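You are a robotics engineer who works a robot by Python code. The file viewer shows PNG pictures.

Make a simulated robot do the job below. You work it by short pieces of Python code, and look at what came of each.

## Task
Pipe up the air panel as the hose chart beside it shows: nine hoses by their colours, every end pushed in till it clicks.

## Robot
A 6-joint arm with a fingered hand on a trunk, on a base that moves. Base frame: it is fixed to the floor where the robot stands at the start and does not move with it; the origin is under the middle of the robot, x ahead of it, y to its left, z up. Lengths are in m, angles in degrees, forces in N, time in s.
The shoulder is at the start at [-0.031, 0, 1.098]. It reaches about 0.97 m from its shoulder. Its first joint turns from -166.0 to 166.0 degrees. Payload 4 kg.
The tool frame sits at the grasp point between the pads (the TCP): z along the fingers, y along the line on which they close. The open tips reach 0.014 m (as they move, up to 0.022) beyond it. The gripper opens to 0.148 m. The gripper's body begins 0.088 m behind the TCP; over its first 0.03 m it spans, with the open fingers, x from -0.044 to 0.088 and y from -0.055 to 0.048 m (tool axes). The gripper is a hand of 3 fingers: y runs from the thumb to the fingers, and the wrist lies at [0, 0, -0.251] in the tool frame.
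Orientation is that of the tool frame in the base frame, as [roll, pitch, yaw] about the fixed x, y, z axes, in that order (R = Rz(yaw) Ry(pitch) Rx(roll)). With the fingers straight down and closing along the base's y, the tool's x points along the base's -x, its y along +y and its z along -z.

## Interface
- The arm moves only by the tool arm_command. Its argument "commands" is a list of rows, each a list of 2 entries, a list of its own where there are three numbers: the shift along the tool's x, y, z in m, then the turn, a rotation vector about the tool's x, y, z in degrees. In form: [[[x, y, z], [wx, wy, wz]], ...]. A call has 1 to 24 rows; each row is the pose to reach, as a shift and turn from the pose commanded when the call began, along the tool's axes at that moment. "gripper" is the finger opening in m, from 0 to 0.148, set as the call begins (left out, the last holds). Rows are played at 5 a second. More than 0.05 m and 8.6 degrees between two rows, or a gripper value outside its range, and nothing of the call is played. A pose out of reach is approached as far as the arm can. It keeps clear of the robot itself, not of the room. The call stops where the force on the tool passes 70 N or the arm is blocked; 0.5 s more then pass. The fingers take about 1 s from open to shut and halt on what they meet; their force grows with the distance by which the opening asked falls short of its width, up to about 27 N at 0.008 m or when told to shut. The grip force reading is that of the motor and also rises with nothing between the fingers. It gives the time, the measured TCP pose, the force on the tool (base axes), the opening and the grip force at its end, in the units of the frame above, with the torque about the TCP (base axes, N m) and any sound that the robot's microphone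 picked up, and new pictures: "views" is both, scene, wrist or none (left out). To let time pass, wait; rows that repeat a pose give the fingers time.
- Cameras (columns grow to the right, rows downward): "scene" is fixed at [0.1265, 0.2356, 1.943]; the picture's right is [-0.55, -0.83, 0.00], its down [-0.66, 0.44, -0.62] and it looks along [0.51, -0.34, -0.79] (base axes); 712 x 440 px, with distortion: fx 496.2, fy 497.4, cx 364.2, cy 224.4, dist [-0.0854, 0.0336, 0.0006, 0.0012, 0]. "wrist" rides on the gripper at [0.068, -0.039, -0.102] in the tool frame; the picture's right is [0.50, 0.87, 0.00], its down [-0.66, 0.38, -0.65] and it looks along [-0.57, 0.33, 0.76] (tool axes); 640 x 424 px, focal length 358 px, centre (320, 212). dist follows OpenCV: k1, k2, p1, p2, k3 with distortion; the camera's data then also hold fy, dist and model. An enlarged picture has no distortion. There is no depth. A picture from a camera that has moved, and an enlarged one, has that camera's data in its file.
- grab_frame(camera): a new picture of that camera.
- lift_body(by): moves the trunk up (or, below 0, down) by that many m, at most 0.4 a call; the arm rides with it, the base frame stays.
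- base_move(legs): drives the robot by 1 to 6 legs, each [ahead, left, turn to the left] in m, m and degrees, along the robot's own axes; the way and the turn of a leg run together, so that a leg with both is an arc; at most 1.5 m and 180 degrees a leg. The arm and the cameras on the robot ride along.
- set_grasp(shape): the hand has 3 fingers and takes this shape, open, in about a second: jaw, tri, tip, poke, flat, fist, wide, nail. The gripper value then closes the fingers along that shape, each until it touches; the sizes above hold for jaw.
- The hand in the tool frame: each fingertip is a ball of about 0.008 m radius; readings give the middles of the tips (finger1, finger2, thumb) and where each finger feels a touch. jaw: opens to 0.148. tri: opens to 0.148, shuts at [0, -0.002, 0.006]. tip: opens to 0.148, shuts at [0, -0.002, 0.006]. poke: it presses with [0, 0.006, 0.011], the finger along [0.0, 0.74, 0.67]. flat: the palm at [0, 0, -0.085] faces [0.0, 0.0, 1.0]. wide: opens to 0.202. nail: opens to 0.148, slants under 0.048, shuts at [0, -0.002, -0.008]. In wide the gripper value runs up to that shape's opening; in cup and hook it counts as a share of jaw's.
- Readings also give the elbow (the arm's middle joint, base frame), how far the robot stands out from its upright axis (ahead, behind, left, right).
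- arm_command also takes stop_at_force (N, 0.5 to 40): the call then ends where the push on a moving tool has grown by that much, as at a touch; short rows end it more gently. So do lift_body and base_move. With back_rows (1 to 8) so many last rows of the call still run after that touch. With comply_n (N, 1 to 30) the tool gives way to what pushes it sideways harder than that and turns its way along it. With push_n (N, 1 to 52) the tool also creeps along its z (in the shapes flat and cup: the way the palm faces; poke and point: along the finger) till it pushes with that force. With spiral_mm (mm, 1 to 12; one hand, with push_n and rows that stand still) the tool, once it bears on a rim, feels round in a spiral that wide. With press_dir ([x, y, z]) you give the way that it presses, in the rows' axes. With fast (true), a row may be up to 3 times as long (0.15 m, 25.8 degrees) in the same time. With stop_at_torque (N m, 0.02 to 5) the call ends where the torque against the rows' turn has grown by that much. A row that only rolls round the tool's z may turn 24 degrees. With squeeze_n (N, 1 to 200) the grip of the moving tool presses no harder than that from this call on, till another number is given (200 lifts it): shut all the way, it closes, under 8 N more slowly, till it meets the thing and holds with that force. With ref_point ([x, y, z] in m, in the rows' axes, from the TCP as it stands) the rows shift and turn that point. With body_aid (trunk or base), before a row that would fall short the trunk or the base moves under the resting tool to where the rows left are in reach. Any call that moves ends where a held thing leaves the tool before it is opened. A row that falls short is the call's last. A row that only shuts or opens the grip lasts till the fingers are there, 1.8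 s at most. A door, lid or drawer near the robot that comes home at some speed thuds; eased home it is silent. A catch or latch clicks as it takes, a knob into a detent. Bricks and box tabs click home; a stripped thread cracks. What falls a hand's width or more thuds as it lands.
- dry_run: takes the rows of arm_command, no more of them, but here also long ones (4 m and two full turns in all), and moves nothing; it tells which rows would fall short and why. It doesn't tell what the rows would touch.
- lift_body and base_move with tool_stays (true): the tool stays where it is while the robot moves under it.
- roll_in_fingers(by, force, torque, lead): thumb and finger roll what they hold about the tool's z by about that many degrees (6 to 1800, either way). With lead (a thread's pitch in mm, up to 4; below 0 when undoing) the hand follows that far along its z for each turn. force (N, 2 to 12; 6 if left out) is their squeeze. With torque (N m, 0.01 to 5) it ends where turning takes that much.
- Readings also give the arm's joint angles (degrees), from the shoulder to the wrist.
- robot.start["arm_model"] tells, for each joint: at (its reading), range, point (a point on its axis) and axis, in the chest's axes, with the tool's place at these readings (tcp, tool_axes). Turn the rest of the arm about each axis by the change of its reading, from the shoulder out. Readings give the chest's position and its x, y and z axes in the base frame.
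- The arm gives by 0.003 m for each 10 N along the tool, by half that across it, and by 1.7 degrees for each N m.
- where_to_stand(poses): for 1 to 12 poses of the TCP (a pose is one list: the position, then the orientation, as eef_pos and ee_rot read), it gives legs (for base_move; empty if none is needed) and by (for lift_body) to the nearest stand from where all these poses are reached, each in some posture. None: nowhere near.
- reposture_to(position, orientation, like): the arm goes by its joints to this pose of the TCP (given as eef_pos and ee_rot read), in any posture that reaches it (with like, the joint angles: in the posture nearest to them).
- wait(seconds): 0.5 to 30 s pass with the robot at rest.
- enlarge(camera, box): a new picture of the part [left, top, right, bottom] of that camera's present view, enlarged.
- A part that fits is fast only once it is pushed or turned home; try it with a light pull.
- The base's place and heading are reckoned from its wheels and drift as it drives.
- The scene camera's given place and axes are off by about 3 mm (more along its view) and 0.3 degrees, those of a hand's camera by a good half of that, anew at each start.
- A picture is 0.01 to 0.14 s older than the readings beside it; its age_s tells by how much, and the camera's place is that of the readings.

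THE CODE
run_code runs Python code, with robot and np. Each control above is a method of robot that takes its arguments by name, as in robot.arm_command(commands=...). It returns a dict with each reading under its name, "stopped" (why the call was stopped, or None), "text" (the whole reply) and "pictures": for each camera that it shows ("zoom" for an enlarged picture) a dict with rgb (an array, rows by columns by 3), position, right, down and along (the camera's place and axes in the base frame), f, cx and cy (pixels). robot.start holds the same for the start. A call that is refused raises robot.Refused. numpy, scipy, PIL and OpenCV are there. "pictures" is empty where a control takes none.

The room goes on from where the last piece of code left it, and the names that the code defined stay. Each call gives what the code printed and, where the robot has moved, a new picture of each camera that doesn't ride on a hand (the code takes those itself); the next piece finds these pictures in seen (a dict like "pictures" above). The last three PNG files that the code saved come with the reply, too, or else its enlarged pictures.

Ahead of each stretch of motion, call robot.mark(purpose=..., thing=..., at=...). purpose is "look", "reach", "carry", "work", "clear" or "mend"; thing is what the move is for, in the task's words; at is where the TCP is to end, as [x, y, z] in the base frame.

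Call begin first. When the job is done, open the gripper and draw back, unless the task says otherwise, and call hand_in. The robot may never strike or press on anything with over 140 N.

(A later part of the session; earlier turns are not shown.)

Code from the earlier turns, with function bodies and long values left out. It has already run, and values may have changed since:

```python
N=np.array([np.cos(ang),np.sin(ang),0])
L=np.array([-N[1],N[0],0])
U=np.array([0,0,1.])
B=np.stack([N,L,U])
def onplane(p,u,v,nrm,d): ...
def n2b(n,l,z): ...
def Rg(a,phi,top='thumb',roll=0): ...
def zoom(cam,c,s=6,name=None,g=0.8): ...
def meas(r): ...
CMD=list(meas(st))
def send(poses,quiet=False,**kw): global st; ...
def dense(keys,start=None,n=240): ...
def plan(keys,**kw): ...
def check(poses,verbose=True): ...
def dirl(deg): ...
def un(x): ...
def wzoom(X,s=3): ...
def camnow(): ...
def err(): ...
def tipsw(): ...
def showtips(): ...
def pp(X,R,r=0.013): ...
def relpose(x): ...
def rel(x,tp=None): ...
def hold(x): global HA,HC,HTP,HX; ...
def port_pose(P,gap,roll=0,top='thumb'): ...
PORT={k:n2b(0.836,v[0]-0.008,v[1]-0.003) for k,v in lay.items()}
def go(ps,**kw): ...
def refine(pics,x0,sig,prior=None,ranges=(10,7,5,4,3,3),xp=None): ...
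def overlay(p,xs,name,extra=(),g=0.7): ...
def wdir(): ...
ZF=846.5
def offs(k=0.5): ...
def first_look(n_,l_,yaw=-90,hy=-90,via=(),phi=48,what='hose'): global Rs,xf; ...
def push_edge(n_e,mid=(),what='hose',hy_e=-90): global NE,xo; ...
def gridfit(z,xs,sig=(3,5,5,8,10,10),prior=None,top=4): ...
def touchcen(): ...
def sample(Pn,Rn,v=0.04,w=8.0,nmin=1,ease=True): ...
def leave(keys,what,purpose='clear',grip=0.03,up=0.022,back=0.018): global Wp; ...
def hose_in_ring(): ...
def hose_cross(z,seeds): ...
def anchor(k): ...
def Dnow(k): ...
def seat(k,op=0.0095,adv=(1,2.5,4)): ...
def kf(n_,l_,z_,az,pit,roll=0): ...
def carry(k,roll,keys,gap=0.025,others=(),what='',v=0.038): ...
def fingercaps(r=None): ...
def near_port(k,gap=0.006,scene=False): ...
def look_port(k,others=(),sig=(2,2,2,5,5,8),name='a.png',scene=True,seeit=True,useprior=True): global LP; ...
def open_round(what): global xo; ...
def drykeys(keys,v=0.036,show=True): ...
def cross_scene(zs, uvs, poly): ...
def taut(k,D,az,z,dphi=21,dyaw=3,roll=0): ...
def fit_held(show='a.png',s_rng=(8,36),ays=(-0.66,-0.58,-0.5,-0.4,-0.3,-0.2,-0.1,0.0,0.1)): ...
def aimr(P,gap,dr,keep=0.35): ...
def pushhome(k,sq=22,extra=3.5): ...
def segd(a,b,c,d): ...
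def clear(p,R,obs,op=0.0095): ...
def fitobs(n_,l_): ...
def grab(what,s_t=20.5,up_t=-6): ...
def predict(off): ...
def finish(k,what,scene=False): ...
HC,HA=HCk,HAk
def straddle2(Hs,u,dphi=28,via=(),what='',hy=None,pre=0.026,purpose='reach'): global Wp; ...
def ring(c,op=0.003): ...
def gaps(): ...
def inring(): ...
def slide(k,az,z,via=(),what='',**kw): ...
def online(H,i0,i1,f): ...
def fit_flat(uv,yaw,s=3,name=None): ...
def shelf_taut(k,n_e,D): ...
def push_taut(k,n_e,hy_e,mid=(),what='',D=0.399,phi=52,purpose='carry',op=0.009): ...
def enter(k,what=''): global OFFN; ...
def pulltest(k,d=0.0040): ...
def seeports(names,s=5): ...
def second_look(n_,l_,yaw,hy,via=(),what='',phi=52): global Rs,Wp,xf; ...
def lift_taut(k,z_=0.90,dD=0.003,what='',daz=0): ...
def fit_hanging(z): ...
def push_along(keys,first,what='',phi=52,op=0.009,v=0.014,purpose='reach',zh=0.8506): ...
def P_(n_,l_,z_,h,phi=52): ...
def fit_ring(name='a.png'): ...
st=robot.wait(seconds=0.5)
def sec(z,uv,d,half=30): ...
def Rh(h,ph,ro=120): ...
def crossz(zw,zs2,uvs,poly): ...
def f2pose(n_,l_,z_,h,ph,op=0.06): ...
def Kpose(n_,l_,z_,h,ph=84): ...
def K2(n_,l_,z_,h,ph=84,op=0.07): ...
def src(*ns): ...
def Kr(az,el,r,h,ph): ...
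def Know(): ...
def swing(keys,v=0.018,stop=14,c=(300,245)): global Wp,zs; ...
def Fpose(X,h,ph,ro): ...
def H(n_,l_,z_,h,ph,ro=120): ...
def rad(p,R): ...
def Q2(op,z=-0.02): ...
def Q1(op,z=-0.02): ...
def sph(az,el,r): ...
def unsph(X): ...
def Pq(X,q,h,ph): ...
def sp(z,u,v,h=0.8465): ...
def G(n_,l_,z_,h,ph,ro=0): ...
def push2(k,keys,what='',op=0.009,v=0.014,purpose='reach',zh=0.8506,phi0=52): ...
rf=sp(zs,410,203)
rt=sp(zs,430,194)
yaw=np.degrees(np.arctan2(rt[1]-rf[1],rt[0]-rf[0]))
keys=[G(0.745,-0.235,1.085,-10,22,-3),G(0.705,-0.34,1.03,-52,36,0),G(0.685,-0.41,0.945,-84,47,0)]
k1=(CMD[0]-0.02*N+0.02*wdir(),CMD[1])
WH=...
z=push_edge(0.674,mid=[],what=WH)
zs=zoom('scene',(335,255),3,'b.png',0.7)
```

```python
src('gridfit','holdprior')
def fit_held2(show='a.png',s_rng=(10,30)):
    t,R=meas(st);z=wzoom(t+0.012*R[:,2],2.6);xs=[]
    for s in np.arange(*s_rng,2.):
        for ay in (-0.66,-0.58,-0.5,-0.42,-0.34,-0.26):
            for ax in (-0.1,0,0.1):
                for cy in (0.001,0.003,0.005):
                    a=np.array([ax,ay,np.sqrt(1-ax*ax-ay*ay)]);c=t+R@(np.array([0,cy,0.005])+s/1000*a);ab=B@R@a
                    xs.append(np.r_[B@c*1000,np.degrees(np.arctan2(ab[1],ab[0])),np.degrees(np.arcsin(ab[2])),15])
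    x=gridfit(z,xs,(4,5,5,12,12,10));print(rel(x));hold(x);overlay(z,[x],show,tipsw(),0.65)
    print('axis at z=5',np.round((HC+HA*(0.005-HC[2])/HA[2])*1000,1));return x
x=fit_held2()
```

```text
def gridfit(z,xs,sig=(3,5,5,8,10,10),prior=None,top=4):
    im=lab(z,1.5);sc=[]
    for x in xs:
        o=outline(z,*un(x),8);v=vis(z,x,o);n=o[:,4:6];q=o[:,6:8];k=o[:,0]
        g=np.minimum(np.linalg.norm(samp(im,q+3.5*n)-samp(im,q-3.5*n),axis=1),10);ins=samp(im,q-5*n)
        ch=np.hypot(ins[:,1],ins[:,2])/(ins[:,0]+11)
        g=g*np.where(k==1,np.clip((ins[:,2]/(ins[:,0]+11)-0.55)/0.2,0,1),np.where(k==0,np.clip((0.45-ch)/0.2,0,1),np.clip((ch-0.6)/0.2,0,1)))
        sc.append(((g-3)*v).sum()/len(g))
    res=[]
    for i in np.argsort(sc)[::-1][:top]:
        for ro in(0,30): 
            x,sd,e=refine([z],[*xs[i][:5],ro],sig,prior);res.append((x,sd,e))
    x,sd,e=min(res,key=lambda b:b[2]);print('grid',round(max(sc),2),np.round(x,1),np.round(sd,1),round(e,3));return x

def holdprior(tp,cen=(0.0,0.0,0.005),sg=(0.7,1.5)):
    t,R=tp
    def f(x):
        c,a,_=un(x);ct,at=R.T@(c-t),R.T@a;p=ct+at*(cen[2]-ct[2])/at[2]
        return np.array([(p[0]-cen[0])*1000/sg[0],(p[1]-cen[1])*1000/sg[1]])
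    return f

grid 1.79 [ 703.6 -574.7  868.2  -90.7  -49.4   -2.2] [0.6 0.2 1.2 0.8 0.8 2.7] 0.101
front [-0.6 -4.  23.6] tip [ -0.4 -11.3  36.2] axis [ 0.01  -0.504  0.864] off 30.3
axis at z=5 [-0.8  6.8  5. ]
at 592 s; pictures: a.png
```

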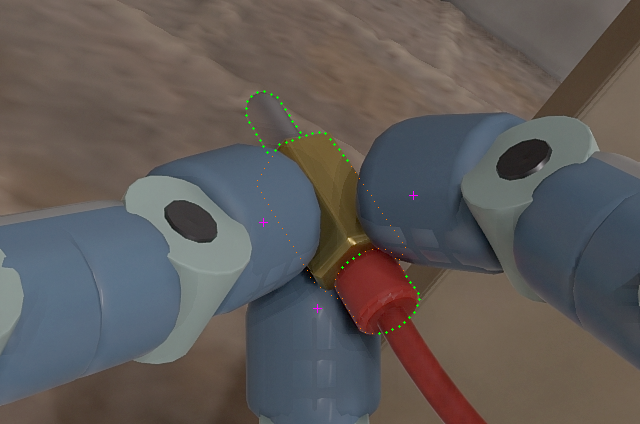

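```python
NE=0.695
k=(n2b(NE,-0.5765,0.8135),Rg(-L,88))
robot.mark(purpose='mend',thing=WH+': take a deeper hold',at=k[0].tolist())
send(plan([(n2b(0.699,-0.575,0.85),Rg(-L,85)),k],v=0.025))
send([k,k],gripper=0.021);print(err())
xo=fit_hanging(wzoom(n2b(NE,-0.57,0.808),2.4))
```

```text
t 593.5 tcp nlz [ 0.6948 -0.5762  0.8122] F nlz [ 0.4 -0.6 -0.5] M [0.0, -0.01, -0.01] w 0.0116 gf 9.7 q [  44.   11.  102.   10.   56. -133.]
    fingertips: [[0.0124, 0.0073, 0.006], [-0.0099, 0.005, 0.0045], [-0.0005, -0.0091, 0.0038]]
    touch: [[0.0081, 0.0058, 0.0043], [-0.0049, 0.0065, 0.0045], [0.0025, -0.005, 0.0073]]
    joints allow a turn about the tool's z of: [300.0, -40.0]
t 594.7 tcp nlz [ 0.6949 -0.5762  0.812 ] F nlz [-0.8 -0.6  0.5] M [-0.02, -0.02, 0.03] w 0.0206 gf 0.0 q [  44.   11.  102.   10.   56. -133.]
    mean force: [0.1, 0.24, -0.11]
    fingertips: [[0.0161, 0.009, 0.0053], [-0.0152, 0.0093, 0.0061], [-0.0002, -0.0168, 0.0053]]
    joints allow a turn about the tool's z of: [300.0, -40.0]
meas-cmd mm [-0.1  0.3 -1.5] deg [-0.1   0.   -0.04]
grid 2.35 [ 696.5 -581.7  788.4  -89.5  -54.5   -1.6] [0.4 0.2 0.7 0.8 0.6 1.8] 0.048
tips (s,side,up) mm [[23.1, -17.6, -1.4], [22.4, 13.7, -1.9], [8.8, -1.5, 20.3]]
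s20 (n,x,z) [696.4  35.7 -35.3]
at 595 s; pictures: scene, a.png
```

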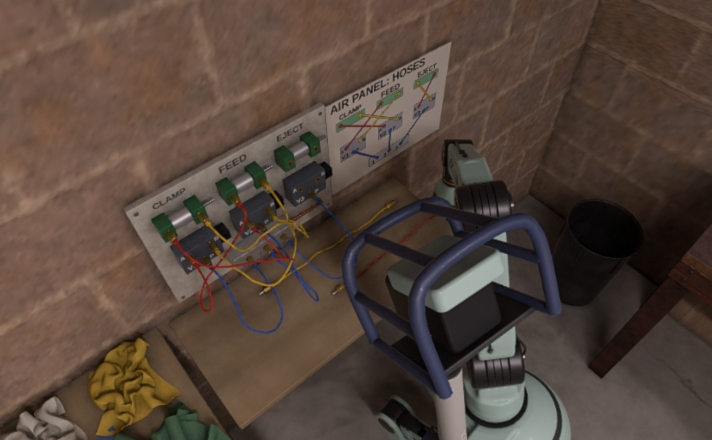

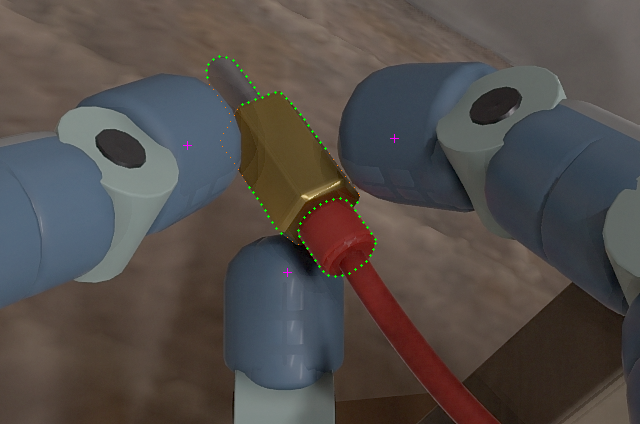

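```python
x=grab(WH,s_t=20.0,up_t=-7)
if x is not None: print('axis at z=5',np.round((HC+HA*(0.005-HC[2])/HA[2])*1000,1))
```

```text
shift nlz [ 1.9  2.8 -5.3]
t 596.6 tcp nlz [ 0.6961 -0.5737  0.8063] F nlz [ 0.6 -0.2  0.7] M [-0.01, -0.02, 0.0] w 0.0112 gf 9.9 q [  44.   11.  102.   10.   56. -133.]
    mean force: [0.05, 0.07, -0.03]
    fingertips: [[0.0111, 0.0051, 0.0041], [-0.0107, 0.0064, 0.0045], [-0.0005, -0.0119, 0.0044]]
    touch: [[0.0064, 0.0022, 0.0044], [-0.0055, 0.0043, 0.0054], [0.0004, -0.0071, 0.0074]]
    joints allow a turn about the tool's z of: [300.0, -40.0]
t 598.1 tcp nlz [ 0.7017 -0.5721  0.8763] F nlz [-0.4  0.1  0.3] M [-0.01, 0.02, 0.0] w 0.0109 gf 10.1 q [  41.    5.   99.    1.   60. -125.]
    fingertips: [[0.0092, 0.0056, 0.0053], [-0.0107, 0.0064, 0.0045], [-0.0005, -0.0119, 0.0044]]
    touch: [[0.0065, 0.0027, 0.0042], [-0.0071, 0.0044, 0.0047], [-0.0007, -0.0075, 0.0075]]
    joints allow a turn about the tool's z of: [290.0, -40.0]
centre [-0.0017  0.0005  0.005 ]
grid 2.38 [ 704.4 -578.5  857.1  -88.4  -62.7   33.7] [0.4 0.2 0.8 0.9 0.4 3.5] 0.058
front [-2.6 -3.  20. ] tip [-2.7 -7.3 33.9] axis [-0.008 -0.298  0.954] off 17.4
axis at z=5 [-2.5  1.7  5. ]
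at 598 s; pictures: scene, a.png
```

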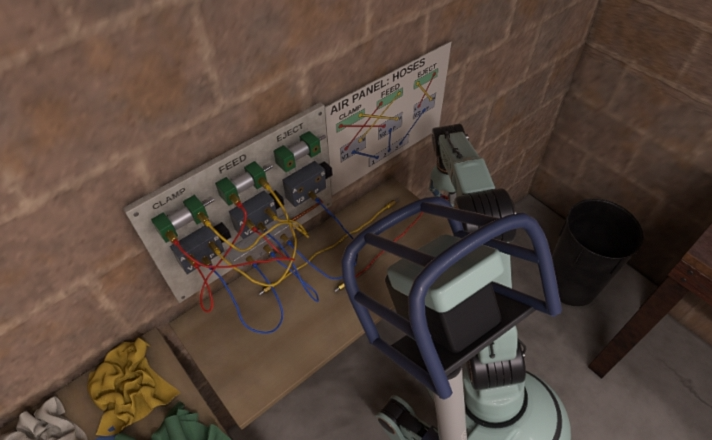

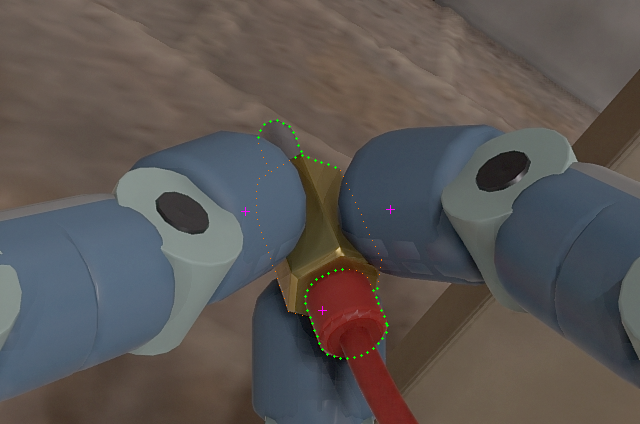

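```python
predict(14)
keys=[kf(0.712,-0.555,1.08,-84,-42,0),kf(0.72,-0.49,1.295,-66,-22,0),kf(0.72,-0.35,1.215,-38,-10,-3),kf(0.745,-0.225,1.12,-8,-2,-8)]
for roll in (0,-15,-25):
    print(roll,drykeys(keys+[port_pose(PORT['3A'],0.025,roll),port_pose(PORT['3A'],-0.02,roll)],v=0.042))
```

```text
24 [ -23.  -23.  124. -109.   30.  -66.] minJ1 -34 maxJ6 86 every row is in reach
0 True
23 [ -26.  -22.  123. -107.   37.  -83.] minJ1 -34 maxJ6 87 every row is in reach
-15 True
24 [ -28.  -20.  123. -106.   42.  -92.] minJ1 -36 maxJ6 87 every row is in reach
-25 True
at 598 s; pictures: scene
```

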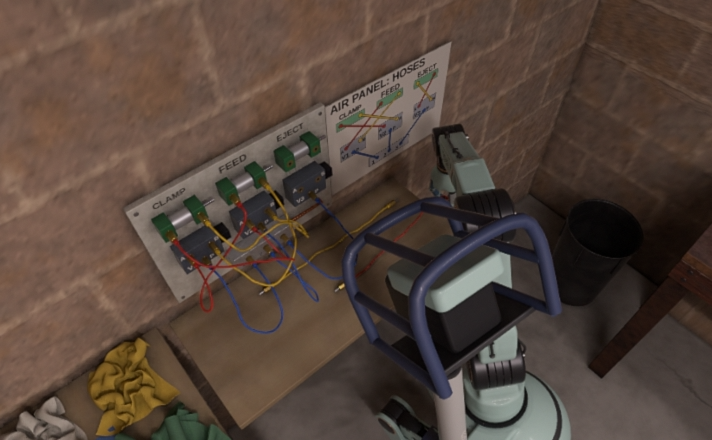

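```python
carry('3A',-15,keys,others=[],what=WH,v=0.040)
zs=zoom('scene',(380,235),3,'b.png',0.7)
```

```text
rows 23 qend [ -33.  -27.  129. -103.   43.  -86.] margin [123.  48.  18.  61.  28.  44.] min|J6| 43 max step [ 9.  6. 12.  7.  7.  6.] err 0.0 body max n 0.76 min z 0.973
t 603.2 tcp nlz [ 0.7779 -0.1742  1.089 ] F nlz [-0.1 -1.7  0.5] M [-0.01, -0.02, 0.0] w 0.0108 gf 10.1 q [ -33.  -27.  129. -103.   43.  -85.]
    fingertips: [[0.0092, 0.0056, 0.0053], [-0.0114, 0.0075, 0.0048], [-0.0005, -0.0119, 0.0044]]
    touch: [[0.0049, 0.0038, 0.0046], [-0.0061, 0.0039, 0.0044], [0.0001, -0.0061, 0.0053]]
    joints allow a turn about the tool's z of: [250.0, -80.0]
meas-cmd mm [-0.3  1.2 -2.3] deg [-0.15  0.11 -0.27]
3A [ 837.9 -173.5 1087. ] r 8.55 sd 0.03 48
port [ 837.5 -173.6 1087.3] tip-port [-24.5   0.4  -2.4] yaw,pitch [-1.  -1.1] sd [0.5 0.2 0.4 0.3 0.4 2.8] e 0.051
front [-2.4 -1.7 20.7] tip [-2.4 -5.  34.9] axis [ 0.    -0.222  0.975] off 12.8
at 603 s; pictures: scene, w.png, a.png, b.png
```

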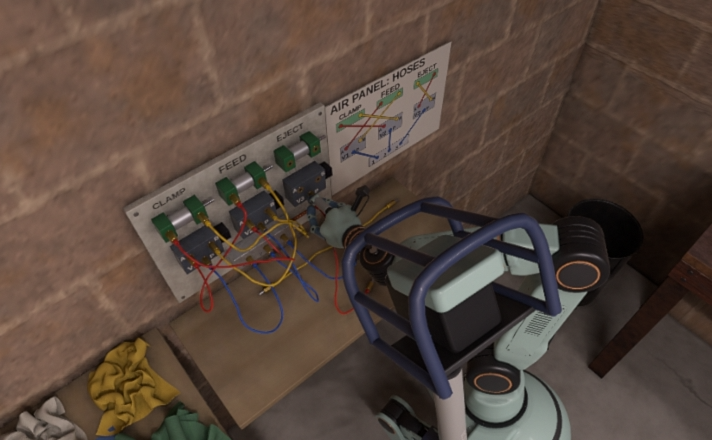

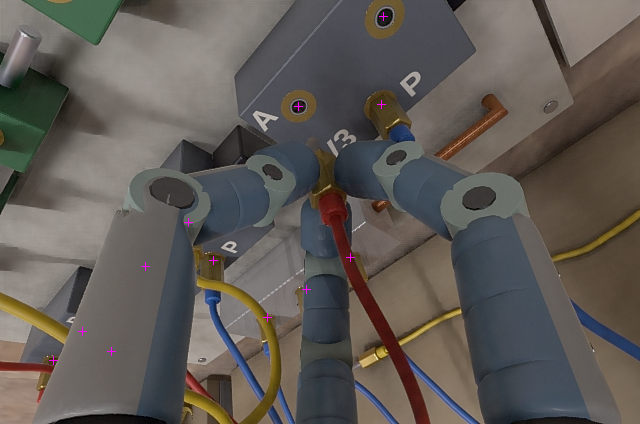

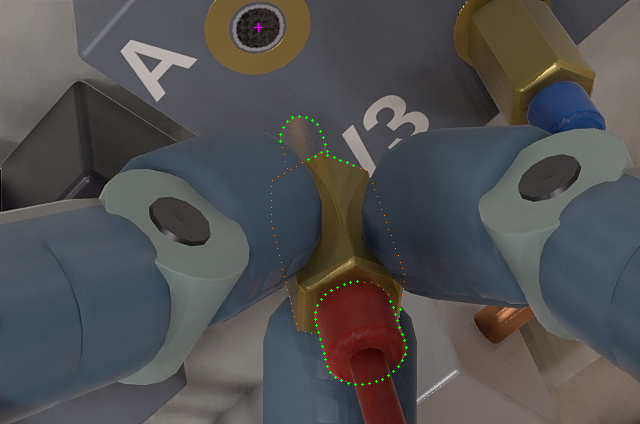

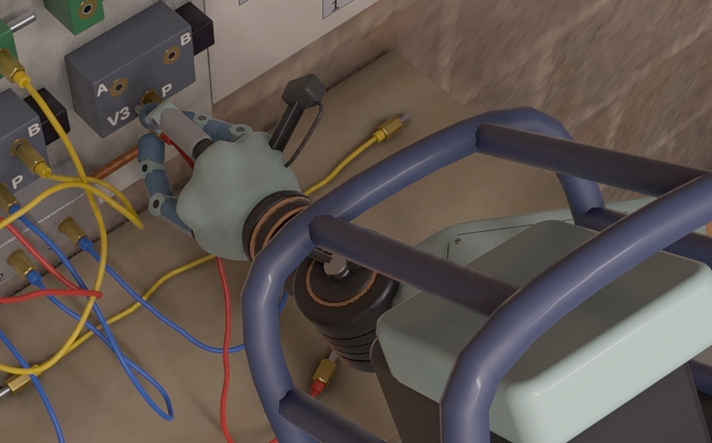

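```python
finish('3A',WH,scene=False)
zs=zoom('scene',(360,285),5,'c.png',0.7)
```

```text
port [ 837.5 -173.6 1087.3] tip-port [-24.4   0.5  -2.4] yaw,pitch [-0.9 -1.1] sd [0.5 0.2 0.4 0.4 0.4 2.6] e 0.06
front [-2.4 -1.7 20.8] tip [-2.4 -5.  35. ] axis [ 0.    -0.223  0.975] off 12.9
meas-cmd mm [-0.4  0.1 -1.2] deg [0.04 0.01 0.01] w 0.0108 gf 9.4 F [0.5, -0.1, -0.5]
3A [ 837.5 -174.7 1087.4] r 8.44 sd 0.34 40
port [ 837.9 -174.5 1087.2] tip-port [-6.7  0.7 -0.3] yaw,pitch [0.1 0. ] sd [0.5 0.2 0.4 0.3 0.4 2.7] e 0.057
front [-2.5 -1.7 20.9] tip [-2.4 -4.9 35.1] axis [ 0.003 -0.221  0.975] off 12.8
entered: tip [4.2 1.  0.6] F [-2.6 -0.4  1. ] None
t 608.2 tcp nlz [ 0.8191 -0.1762  1.0919] F nlz [-21.1   0.3   0.2] M [-0.05, -0.01, 0.01] w 0.0115 gf 22.4 q [ -25.  -22.  124. -110.   36.  -79.]
    fingertips: [[0.0088, 0.0075, 0.0052], [-0.0107, 0.0073, 0.0038], [0.0006, -0.0106, 0.0034]]
    touch: [[0.0042, 0.0047, 0.0033], [-0.0059, 0.0048, 0.0035], [0.0009, -0.0046, 0.0052]]
    joints allow a turn about the tool's z of: [250.0, -90.0]
    heard: snap
tip [16.4  0.   1.2]
pull: F [4.8 0.1 0. ] tip [15.   0.2  1. ] None
True ['1P', 'M1', '2P', 'M2', 'FL', '1A', '2A', 'CL', '1B', 'FR', '2B', 'CR', 'M3', '3P', '3A']
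at 609 s; pictures: scene, b.png, a.png, c.png
```

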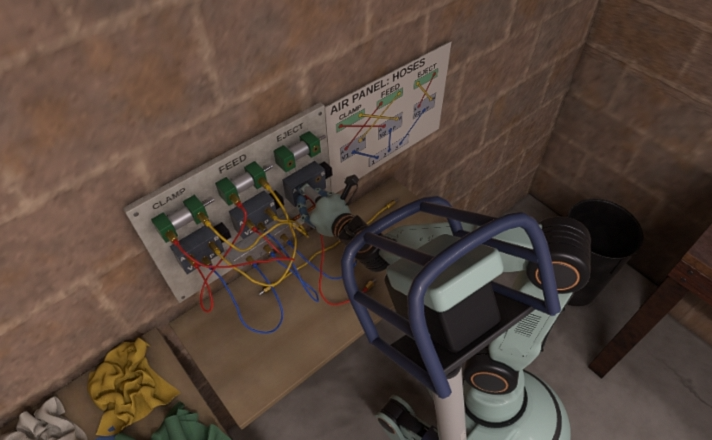

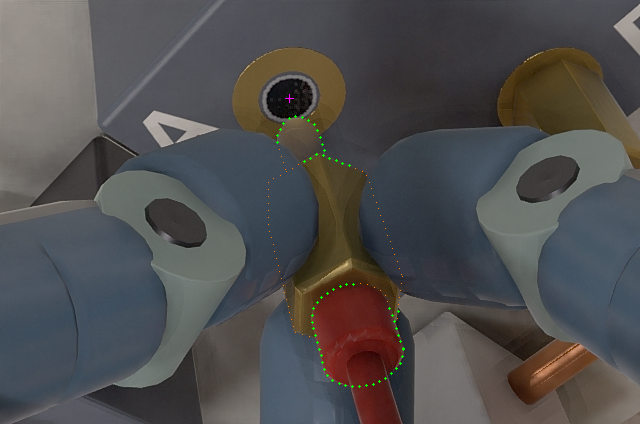

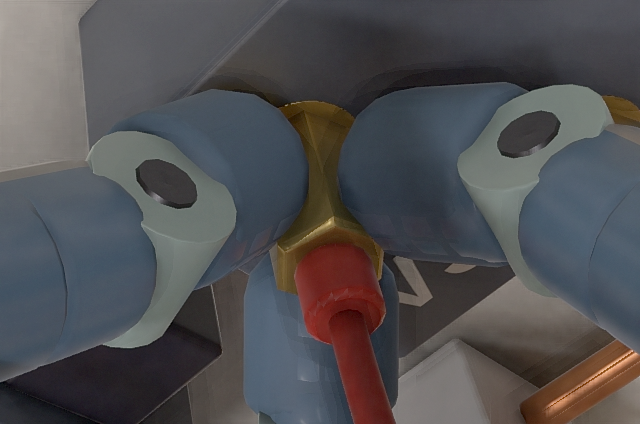

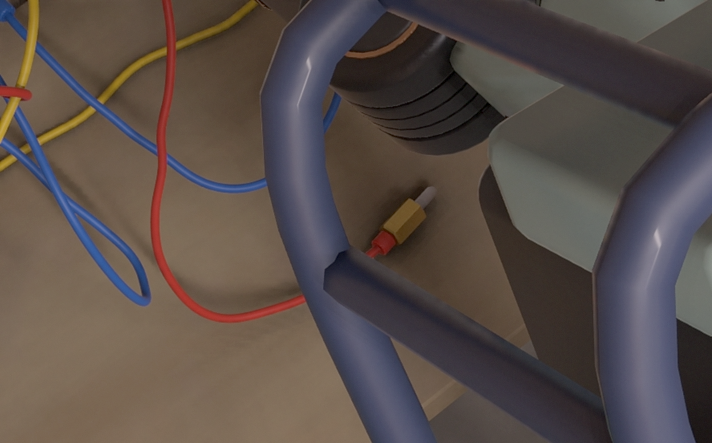

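```python
rf=sp(zs,415,205);rt=sp(zs,434,189);rc=sp(zs,378,248);yaw=np.degrees(np.arctan2(rt[1]-rc[1],rt[0]-rc[0]));print(rf,rt,rc,yaw)
print('hose',sp(zs,300,299,0.845),sp(zs,225,319,0.86))
for u in [(160,155),(230,188),(300,165),(338,98)]: print(u,[sp(zs,*u,z_).tolist() for z_ in (0.89,0.92,0.95)])
for n_ in (0.61,0.63,0.65): print(n_,shelf_taut('3A',n_,0.399))
```

```text
[ 652.1 -237.7  846.5] [ 652.9 -251.5  846.5] [ 645.2 -206.4  846.5] -80.31121343963328
hose [ 649.1 -157.8  845. ] [ 657.9 -117.4  860. ]
(160, 155) [[738.5, -141.5, 890.0], [722.0, -131.4, 920.0], [705.5, -121.3, 950.0]]
(230, 188) [[700.2, -156.1, 890.0], [684.8, -145.6, 920.0], [669.4, -135.1, 950.0]]
(300, 165) [[687.9, -191.3, 890.0], [672.8, -179.8, 920.0], [657.7, -168.3, 950.0]]
(338, 98) [[706.4, -231.9, 890.0], [690.7, -219.3, 920.0], [675.1, -206.6, 950.0]]
0.61 -0.42726564651170196
0.63 -0.4413881326169299
0.65 -0.45340604889683545
at 609 s; pictures: none, as the robot has not moved
```

```python
Rs_=Rg(dirl(-74),52);c=n2b(0.652,-0.238,0.8465);a=dirl(-82)
pg,_=pp(c-0.043*a+0.004*U,Rs_);look=(pg-0.022*Rs_[:,2]+0.012*U,Rs_)
k1=(CMD[0]-0.02*N+0.02*wdir(),CMD[1])
lk=[G(0.75,-0.185,1.125,-4,20,-10),G(0.675,-0.205,1.085,-30,34,-4),G(0.645,-0.195,0.98,-62,47,0)]
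print(drykeys([k1]+lk+[look]))
pk=[pp(n2b(n_,l_,0.8506),Rg(dirl(h),52),0.0131) for n_,l_,h in [(0.647,-0.212,-74),(0.64,-0.265,-90),(0.625,-0.33,-102),(0.62,-0.40,-112),(0.612,-0.429,-122)]]
print(drykeys([k1]+lk+[look]+pk,v=0.045))
```

```text
15 [-41.  -3. 117. -41.  82. -43.] minJ1 -55 maxJ6 93 every row is in reach
True
22 [  7.  -4. 119. -32.  74. -45.] minJ1 -55 maxJ6 93 every row is in reach
True
at 609 s; pictures: scene
```

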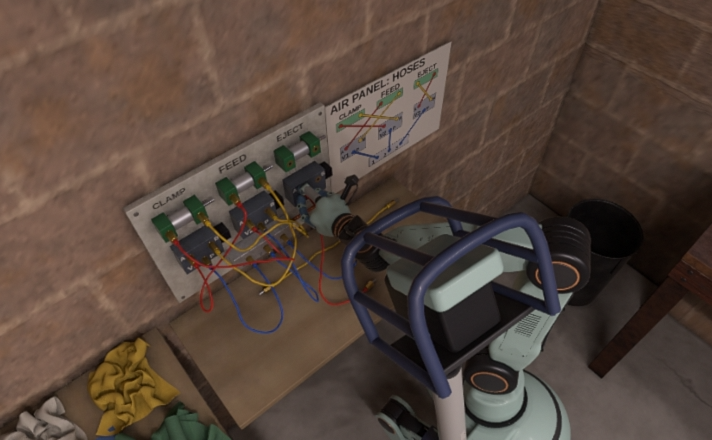

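```python
lk=[G(0.75,-0.185,1.125,-4,20,-10),G(0.665,-0.205,1.085,-34,34,-4),G(0.618,-0.20,0.975,-66,48,0)]
look2=(look[0]-0.012*N,look[1])
if drykeys([k1]+lk+[(n2b(0.622,-0.19,0.915),Rs_),look]):
    leave(lk,WH,up=0.02,back=0.02)
    second_look(652,-238,-82,-74,via=[(n2b(0.622,-0.19,0.915),Rs_)],what=WH)
    zs=zoom('scene',(345,285),4,'b.png',0.7)
```

```text
16 [-41.  -3. 117. -41.  82. -43.] minJ1 -57 maxJ6 98 every row is in reach
rows 14 qend [-49. -14. 116. -45.  94. -51.] margin [107.  53.  22.  54.  18.  71.] min|J6| 37 max step [ 7.  4.  2. 12. 13. 10.] err 0.0 body max n 0.741 min z 1.008
t 613.6 tcp nlz [ 0.6169 -0.2007  0.9736] F nlz [ 0.5 -0.4  0.3] M [-0.01, -0.02, -0.01] w 0.0299 gf 0.0 q [-49. -14. 116. -46.  94. -51.]
    fingertips: [[0.0197, 0.0115, 0.0068], [-0.0196, 0.0116, 0.0052], [-0.0003, -0.0234, 0.0054]]
    joints allow a turn about the tool's z of: [220.0, -120.0]
meas-cmd mm [-1.1 -0.7 -1.4] deg [-0.05 -0.13  0.06]
rows 5 qend [-41.  -3. 116. -41.  82. -44.] margin [115.  70.  30. 118.  21. 121.] min|J6| 82 max step [3. 3. 1. 3. 4. 4.] err 0.0 body max n 0.674 min z 0.928
t 615.1 tcp nlz [ 0.6401 -0.1834  0.8862] F nlz [-0.1 -0.2 -0.1] M [0.04, -0.05, 0.01] w 0.0142 gf 0.7 q [-41.  -3. 117. -42.  82. -43.]
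    fingertips: [[0.0109, 0.0052, 0.005], [-0.0106, 0.0071, 0.0053], [0.0002, -0.0121, 0.0046]]
    joints allow a turn about the tool's z of: [210.0, -120.0]
meas-cmd mm [-2.6  0.3 -2.4] deg [-0.1  -0.03  0.16]
6.1 [ 649.6 -234.7  845.6  -80.9    0.7   -1.3] 0.037
at 615 s; pictures: scene, w.png, a.png, b.png
```

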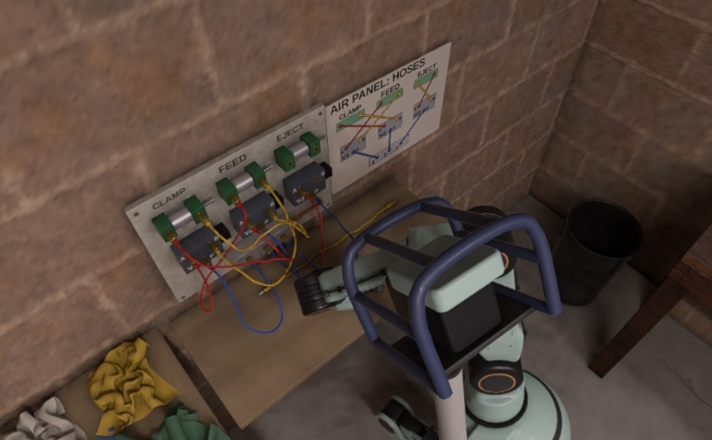

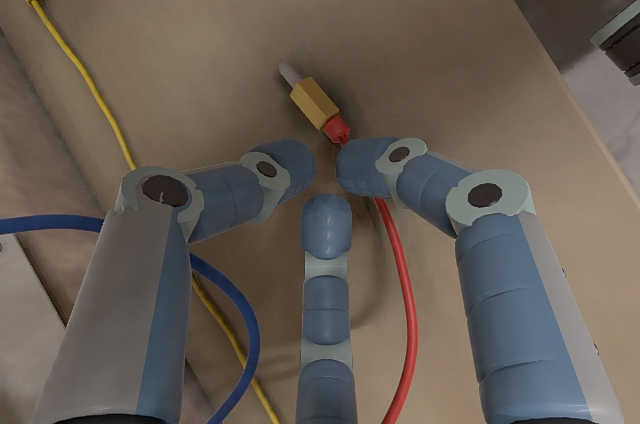

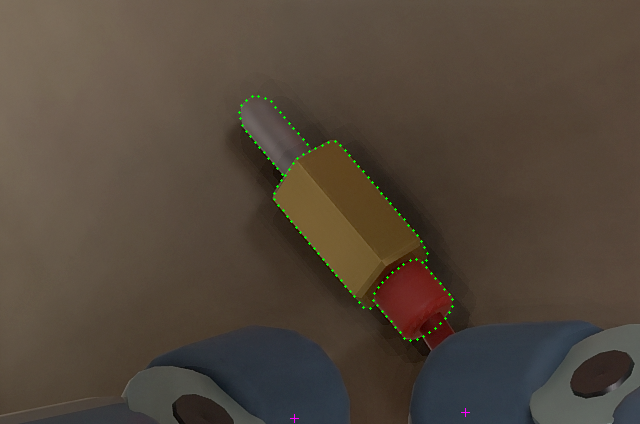

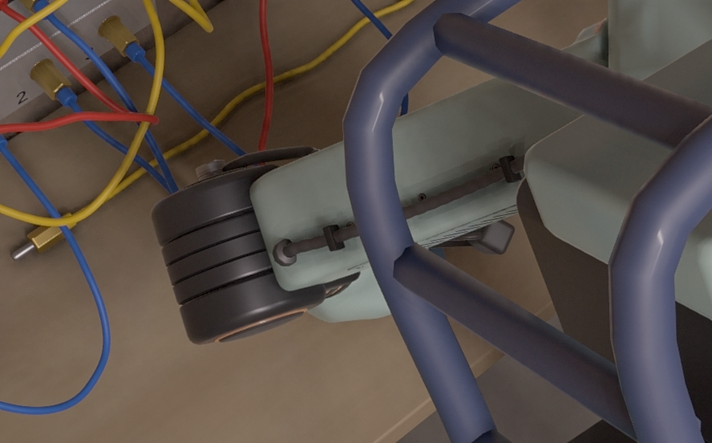

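```python
x=push2('3A',[(0.643,-0.255,0.8506,-88,52),(0.628,-0.32,0.8506,-101,52),(0.620,-0.375,0.8506,-110,52)],what=WH,v=0.018)
zs=zoom('scene',(335,250),4,'b.png',0.7)
```

```text
rows 15 qend [ -5.  -6. 121. -35.  75. -44.] margin [123.  78.  25. 121.  33. 128.] min|J6| 75 max step [3. 1. 2. 2. 2. 2.] err 0.0 body max n 0.728 min z 0.9
D end 0.3630940153737421 lowest 0.8415727091962044
t 618.4 tcp nlz [ 0.6192 -0.3747  0.8599] F nlz [0.3 0.3 1.6] M [-0.01, -0.02, 0.01] w 0.0084 gf 0.1 q [ -5.  -6. 122. -35.  75. -43.]
    fingertips: [[0.0111, 0.0059, 0.007], [-0.0111, 0.0058, 0.0058], [-0.0002, -0.0128, 0.0056]]
    joints allow a turn about the tool's z of: [210.0, -130.0]
tips nlz mm [[608.9, -370.6, 850.8], [630.0, -377.5, 851.8], [614.8, -387.5, 863.3]]
meas-cmd mm [-1.3  1.8 -0.1] deg [ 0.09 -0.03  0.16] D 0.36193830959052775
grid 0.37 [ 618.7 -394.7  846.4 -101.3  -14.6   31.6] [0.4 0.6 1.1 0.8 1.4 7.4] 0.13
tips (s,side,up) mm [[22.1, -14.3, -1.2], [19.8, 7.8, 0.4], [10.4, -5.2, 14.8]]
front [-6.2 -6.7 22.4] tip [ -8.3 -15.5  33.8] axis [-0.143 -0.601  0.786] off 38.1
at 619 s; pictures: scene, w.png, a.png, b.png
```

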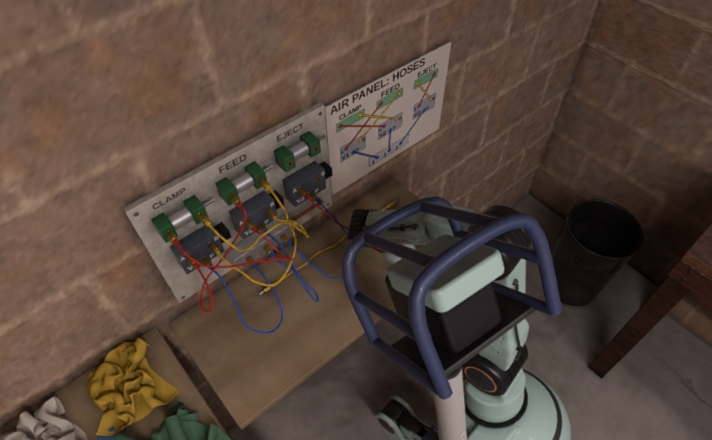

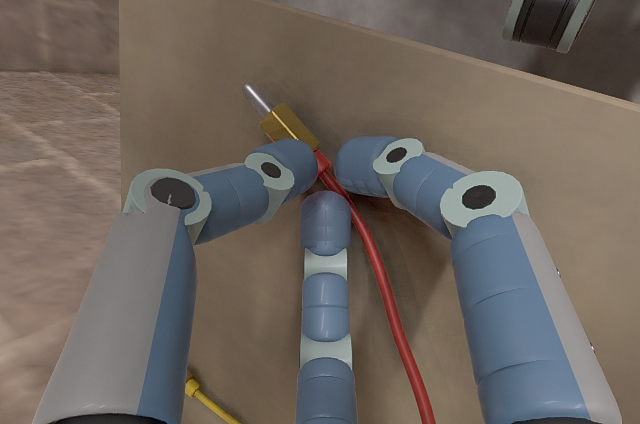

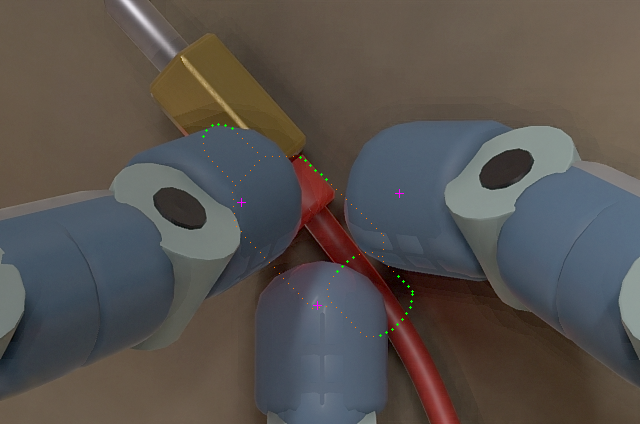

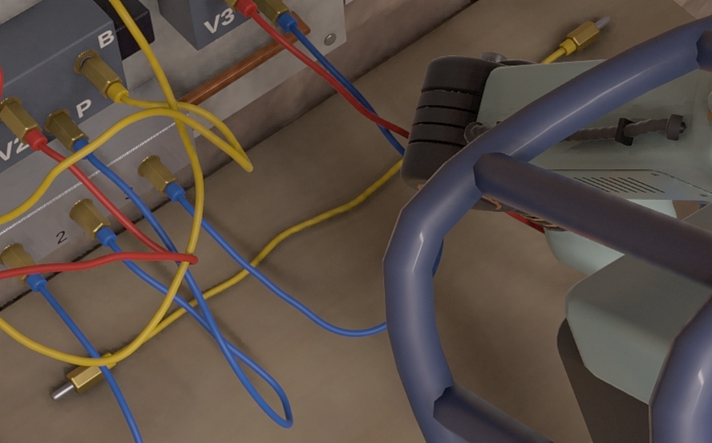

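```python
cam=camnow();t,R=meas(st);z1=wzoom(t+0.022*R[:,2]+0.012*dirl(-110),2.6)
c=onplane(cam,273,111,U,0.8465);cb=B@c*1000;print(np.round(cb,1))
res=[refine([z1],[cb[0],cb[1],ZF,yw,pt,ro],[5,5,1.5,10,6,10]) for ro in(0,15,30,45) for pt in(0,-6) for yw in(-105,-115)];xf,sd,e=min(res,key=lambda b:b[2]);print(np.round(xf,1),round(e,3));relpose(xf);overlay(z1,[xf],'a.png',tipsw())
```

```text
[ 604.1 -414.3  846.5]
[ 605.6 -413.9  847.7 -118.4    8.2   10.3] 0.089
tips (s,side,up) mm [[38.8, -17.6, 8.7], [42.6, 4.2, 10.2], [25.1, -4.4, 19.4]]
at 619 s; pictures: a.png
```

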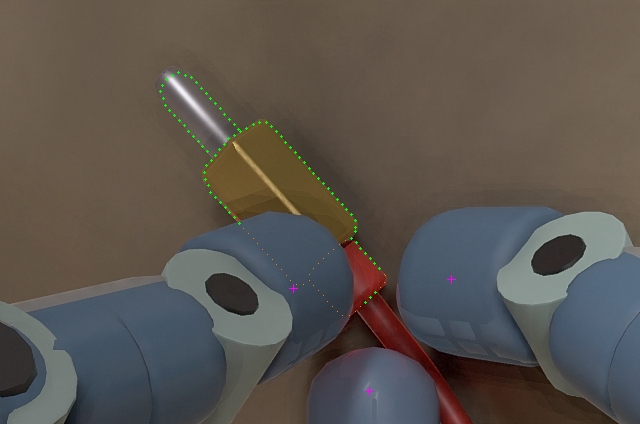

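```python
res=[refine([z1],[*xf[:2],ZF,xf[3],0,ro],[5,5,0.3,10,1,10]) for ro in(0,15,30,45)];xf,sd,e=min(res,key=lambda b:b[2]);print(np.round(xf,1),round(e,3));relpose(xf)
c,a,_=un(xf);a=dirl(xf[3]);off=offs(0.4)+0.0003*U
def P2(X,h,ph=52): p,R=pp(X,Rg(dirl(h),ph),0.0131);return (p-off,R)
X0=c-0.042*a;X0[2]=0.8512;X1=c-0.026*a;X1[2]=0.8508
ne=0.603;le=shelf_taut('3A',ne,0.4005)+0.0006;print(np.round(B@X0,4),np.round(B@X1,4),le)
ps=[P2(X0,-113),P2(0.5*(X0+X1),-115),P2(X1,-116)]
ps+=sample(*dense([P2(n2b(0.5*(ne+(B@X1)[0]),0.5*(le+(B@X1)[1]),0.8512),-120),P2(n2b(ne,le,0.8525),-124)],start=ps[-1]),v=0.012);check(ps)
robot.mark(purpose='reach',thing=WH,at=ps[-1][0].tolist())
r=go(ps,gripper=0.0095,squeeze_n=10);showtips();print(err(),Dnow('3A'));x=fit_ring()
```

```text
[ 606.3 -414.1  846.5 -113.7    0.3   10.5] 0.117
tips (s,side,up) mm [[40.9, -15.1, 4.4], [43.0, 7.0, 5.5], [27.7, -2.9, 17.0]]
[ 0.6232 -0.3757  0.8512] [ 0.6167 -0.3903  0.8508] -0.42352881266917736
rows 8 qend [  7.  -4. 119. -31.  76. -44.] margin [157.  78.  25. 129.  39. 128.] min|J6| 75 max step [2. 2. 2. 1. 1. 1.] err 0.0 body max n 0.744 min z 0.899
t 620.6 tcp nlz [ 0.6037 -0.4241  0.8601] F nlz [0.5 1.7 1.8] M [0.01, -0.02, -0.02] w 0.0103 gf 0.0 q [  7.  -4. 120. -31.  76. -43.]
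    fingertips: [[0.0116, 0.0064, 0.006], [-0.0118, 0.0072, 0.0067], [-0.0002, -0.0128, 0.0056]]
    touch: [[0.0065, 0.0038, 0.0073], [-0.0044, 0.0066, 0.005], [0.0001, -0.0066, 0.01]]
    joints allow a turn about the tool's z of: [210.0, -130.0]
tips nlz mm [[594.9, -416.5, 851.4], [614.4, -429.4, 850.4], [596.3, -435.4, 863.6]]
meas-cmd mm [ 1.   1.4 -0.9] deg [-0.11 -0.17 -0.14] 0.39960819591765684
grid 2.05 [ 588.1 -443.   846.6 -130.5  -15.6   25.3] [0.1 0.6 0.8 0.7 0.8 3.1] 0.085
tips (s,side,up) mm [[25.0, -12.1, -2.0], [27.4, 11.2, -3.7], [15.2, 1.3, 13.4]]
front [  2.4 -10.9  25.7] tip [  4.  -19.5  37.3] axis [ 0.108 -0.589  0.801] off 36.8
at 621 s; pictures: scene, a.png
```

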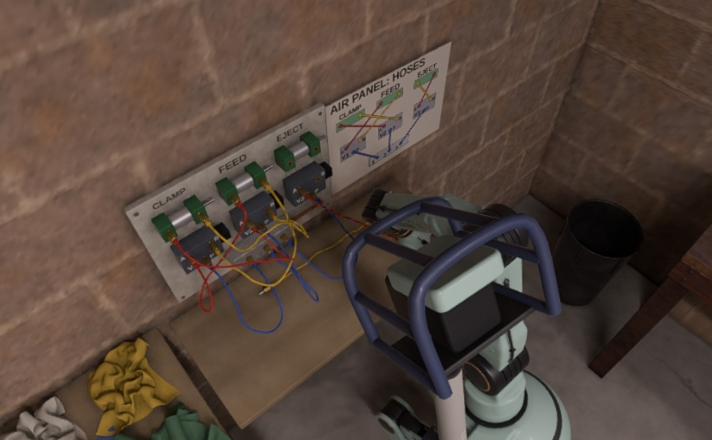

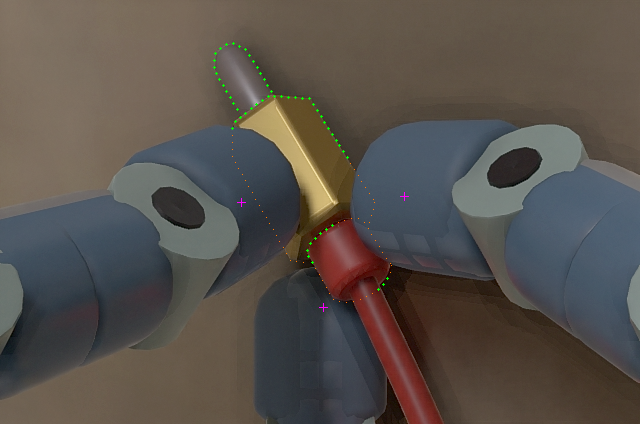

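```python
def ring_up(k,dz=0.008,dD=0.0008):
    A_=anchor(k);t,R=meas(st);c0=t+0.006*R[:,2];u=B@(c0-A_);az=np.degrees(np.arctan2(u[1],u[0]))
    zt=c0[2]+dz;Dn=Dnow(k)+dD;hh=np.sqrt(Dn**2-(A_[2]-zt)**2);c1=A_+hh*dirl(az);c1[2]=zt
    kk=(CMD[0]+c1-c0,CMD[1]);robot.mark(purpose='reach',thing=WH,at=kk[0].tolist())
    send(plan([kk],v=0.004,ease=False));print(Dnow(k),az);return fit_held2('a.png',(18,36))
x=ring_up('3A')
```

```text
t 621.6 tcp nlz [ 0.5979 -0.429   0.8669] F nlz [0.6 1.2 1.6] M [0.05, -0.06, 0.0] w 0.0086 gf 0.1 q [  8.  -6. 120. -31.  76. -44.]
    fingertips: [[0.0107, 0.0067, 0.0054], [-0.0109, 0.0056, 0.0062], [-0.0002, -0.0128, 0.0056]]
    touch: [[0.0052, 0.0029, 0.0076], [-0.0059, 0.0029, 0.007], [0.0011, -0.006, 0.009]]
    joints allow a turn about the tool's z of: [210.0, -120.0]
0.40185585099449855 -129.09705270562552
grid 1.76 [ 585.6 -448.7  849.3 -125.2  -28.    24.1] [0.3 1.2 1.8 0.7 1.2 3.1] 0.044
front [-0.8 -7.5 28.2] tip [ -0.5 -13.4  41.5] axis [ 0.019 -0.406  0.914] off 24.0
axis at z=5 [-1.2  2.9  5. ]
at 622 s; pictures: scene, a.png
```

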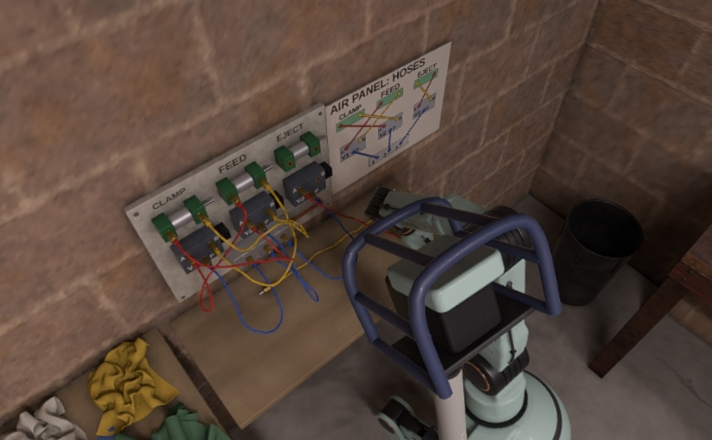

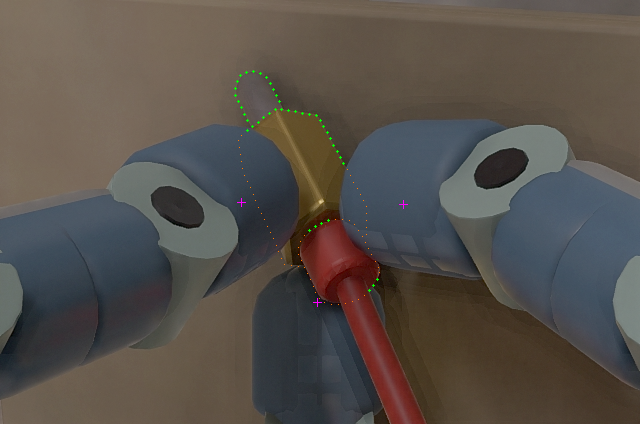

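```python
send([tuple(CMD)]*2,gripper=0.0,squeeze_n=10)
x=lift_taut('3A',z_=0.905,dD=0.0005,what=WH,daz=5)
print('axis at z=5',np.round((HC+HA*(0.005-HC[2])/HA[2])*1000,1))
```

```text
t 622.4 tcp nlz [ 0.5979 -0.429   0.8667] F nlz [ 0.3  0.4 -0.2] M [0.01, 0.01, 0.01] w 0.009 gf 9.9 q [  8.  -6. 120. -31.  76. -44.]
    mean force: [0.37, 1.03, 0.2]
    fingertips: [[0.0104, 0.0049, 0.005], [-0.0102, 0.0051, 0.0049], [-0.0004, -0.0099, 0.0054]]
    touch: [[0.0051, 0.003, 0.0072], [-0.006, 0.0025, 0.0062], [-0.0006, -0.0065, 0.0074]]
    joints allow a turn about the tool's z of: [210.0, -120.0]
rows 5 qend [ 12.  -6. 115. -35.  80. -52.] margin [152.  78.  27. 129.  35. 120.] min|J6| 76 max step [1. 0. 1. 2. 1. 2.] err 0.0 body max n 0.749 min z 0.913
t 623.7 tcp nlz [ 0.6061 -0.4672  0.908 ] F nlz [0.8 0.6 0.3] M [-0.01, 0.01, 0.02] w 0.0089 gf 9.9 q [ 12.  -6. 116. -35.  80. -52.]
    fingertips: [[0.0104, 0.0049, 0.005], [-0.0099, 0.0049, 0.0057], [-0.0004, -0.0099, 0.0054]]
    touch: [[0.0055, 0.0036, 0.0074], [-0.0051, 0.0026, 0.0064], [-0.0001, -0.0049, 0.0076]]
    joints allow a turn about the tool's z of: [220.0, -120.0]
D 0.4032180467935121
centre [-0.0005  0.0014  0.005 ]
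grid 0.84 [ 594.6 -487.6  892.8 -121.4  -26.1   25.8] [0.2 1.  1.3 0.8 1.1 2.6] 0.044
front [-0.7 -7.2 27. ] tip [ -0.7 -12.6  40.5] axis [ 0.003 -0.373  0.928] off 21.9
axis at z=5 [-0.8  1.6  5. ]
at 624 s; pictures: scene, b.png
```

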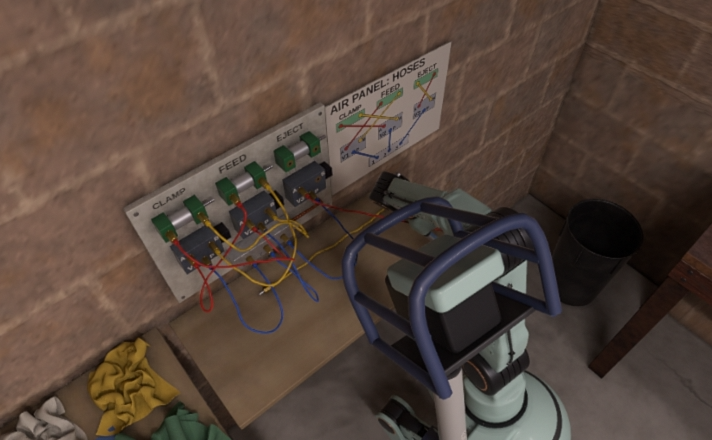

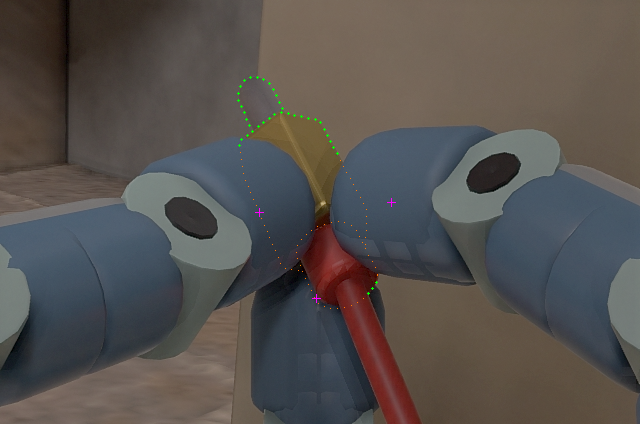

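```python
predict(19)
keys=[kf(0.635,-0.46,0.98,-100,-16,0),kf(0.675,-0.40,1.08,-62,-4,0),kf(0.728,-0.285,1.172,-18,2,-4)]
for roll in (0,-10,-20):
    print(roll,drykeys(keys+[port_pose(PORT['ER'],0.025,roll),port_pose(PORT['ER'],-0.02,roll)],v=0.04))
ps=plan(keys+[port_pose(PORT['ER'],0.025,-10)],v=0.04)
print([round(float(np.linalg.norm(p+0.006*R[:,2]-anchor('3A'))),3) for p,R in ps])
```

```text
19 [ -11.  -29.  109.  -47.   22. -132.] minJ1 -31 maxJ6 85 every row is in reach
0 True
19 [ -16.  -28.  109.  -59.   27. -130.] minJ1 -31 maxJ6 85 every row is in reach
-10 True
20 [ -19.  -27.  109.  -68.   33. -131.] minJ1 -30 maxJ6 85 every row is in reach
-20 True
[0.395, 0.381, 0.366, 0.351, 0.334, 0.317, 0.298, 0.279, 0.26, 0.24, 0.221, 0.202, 0.184, 0.166, 0.147, 0.129, 0.119, 0.115]
at 624 s; pictures: scene
```

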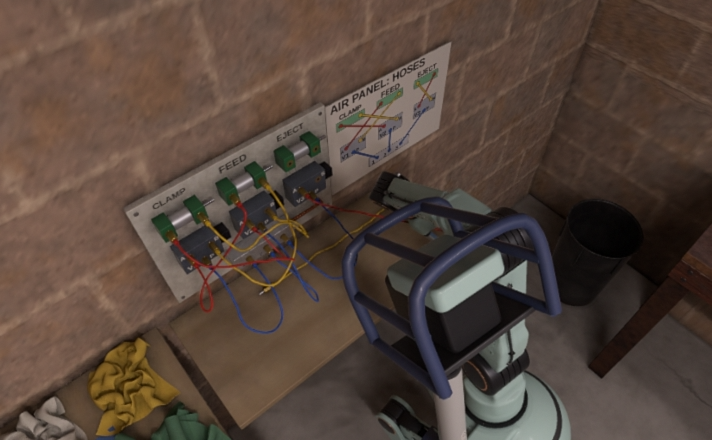

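```python
carry('ER',-10,keys,others=['EL'],what=WH,v=0.038)
```

```text
rows 18 qend [ -21.  -34.  114.  -63.   33. -127.] margin [133.  46.  24.  83.  30.  45.] min|J6| 33 max step [ 4.  3.  3.  6.  9. 10.] err 0.0 body max n 0.749 min z 0.95
t 627.7 tcp nlz [ 0.771  -0.2288  1.1837] F nlz [-0.7 -0.2  0.2] M [-0.01, 0.0, 0.02] w 0.0078 gf 10.2 q [ -21.  -34.  114.  -64.   33. -126.]
    fingertips: [[0.0104, 0.0049, 0.005], [-0.01, 0.005, 0.0053], [-0.0004, -0.0099, 0.0054]]
    touch: [[0.0056, 0.0039, 0.0063], [-0.005, 0.004, 0.0057], [0.0002, -0.0045, 0.0077]]
    joints allow a turn about the tool's z of: [300.0, -40.0]
meas-cmd mm [ 0.6 -0.8 -2.5] deg [-0.09 -0.03  0.01]
ER [ 837.9 -228.9 1181.6] r 8.54 sd 0.04 48
EL [ 837.9 -152.4 1191.6] r 7.92 sd 0.77 41
port [ 837.5 -229.  1181.9] tip-port [-22.8   1.1  -1. ] yaw,pitch [0.8 2.7] sd [1.1 0.5 0.8 0.5 0.7 2.1] e 0.024
front [-1.3 -6.3 28.7] tip [ -1.3 -11.7  42.2] axis [-0.002 -0.371  0.929] off 21.8
at 628 s; pictures: scene, w.png, a.png
```

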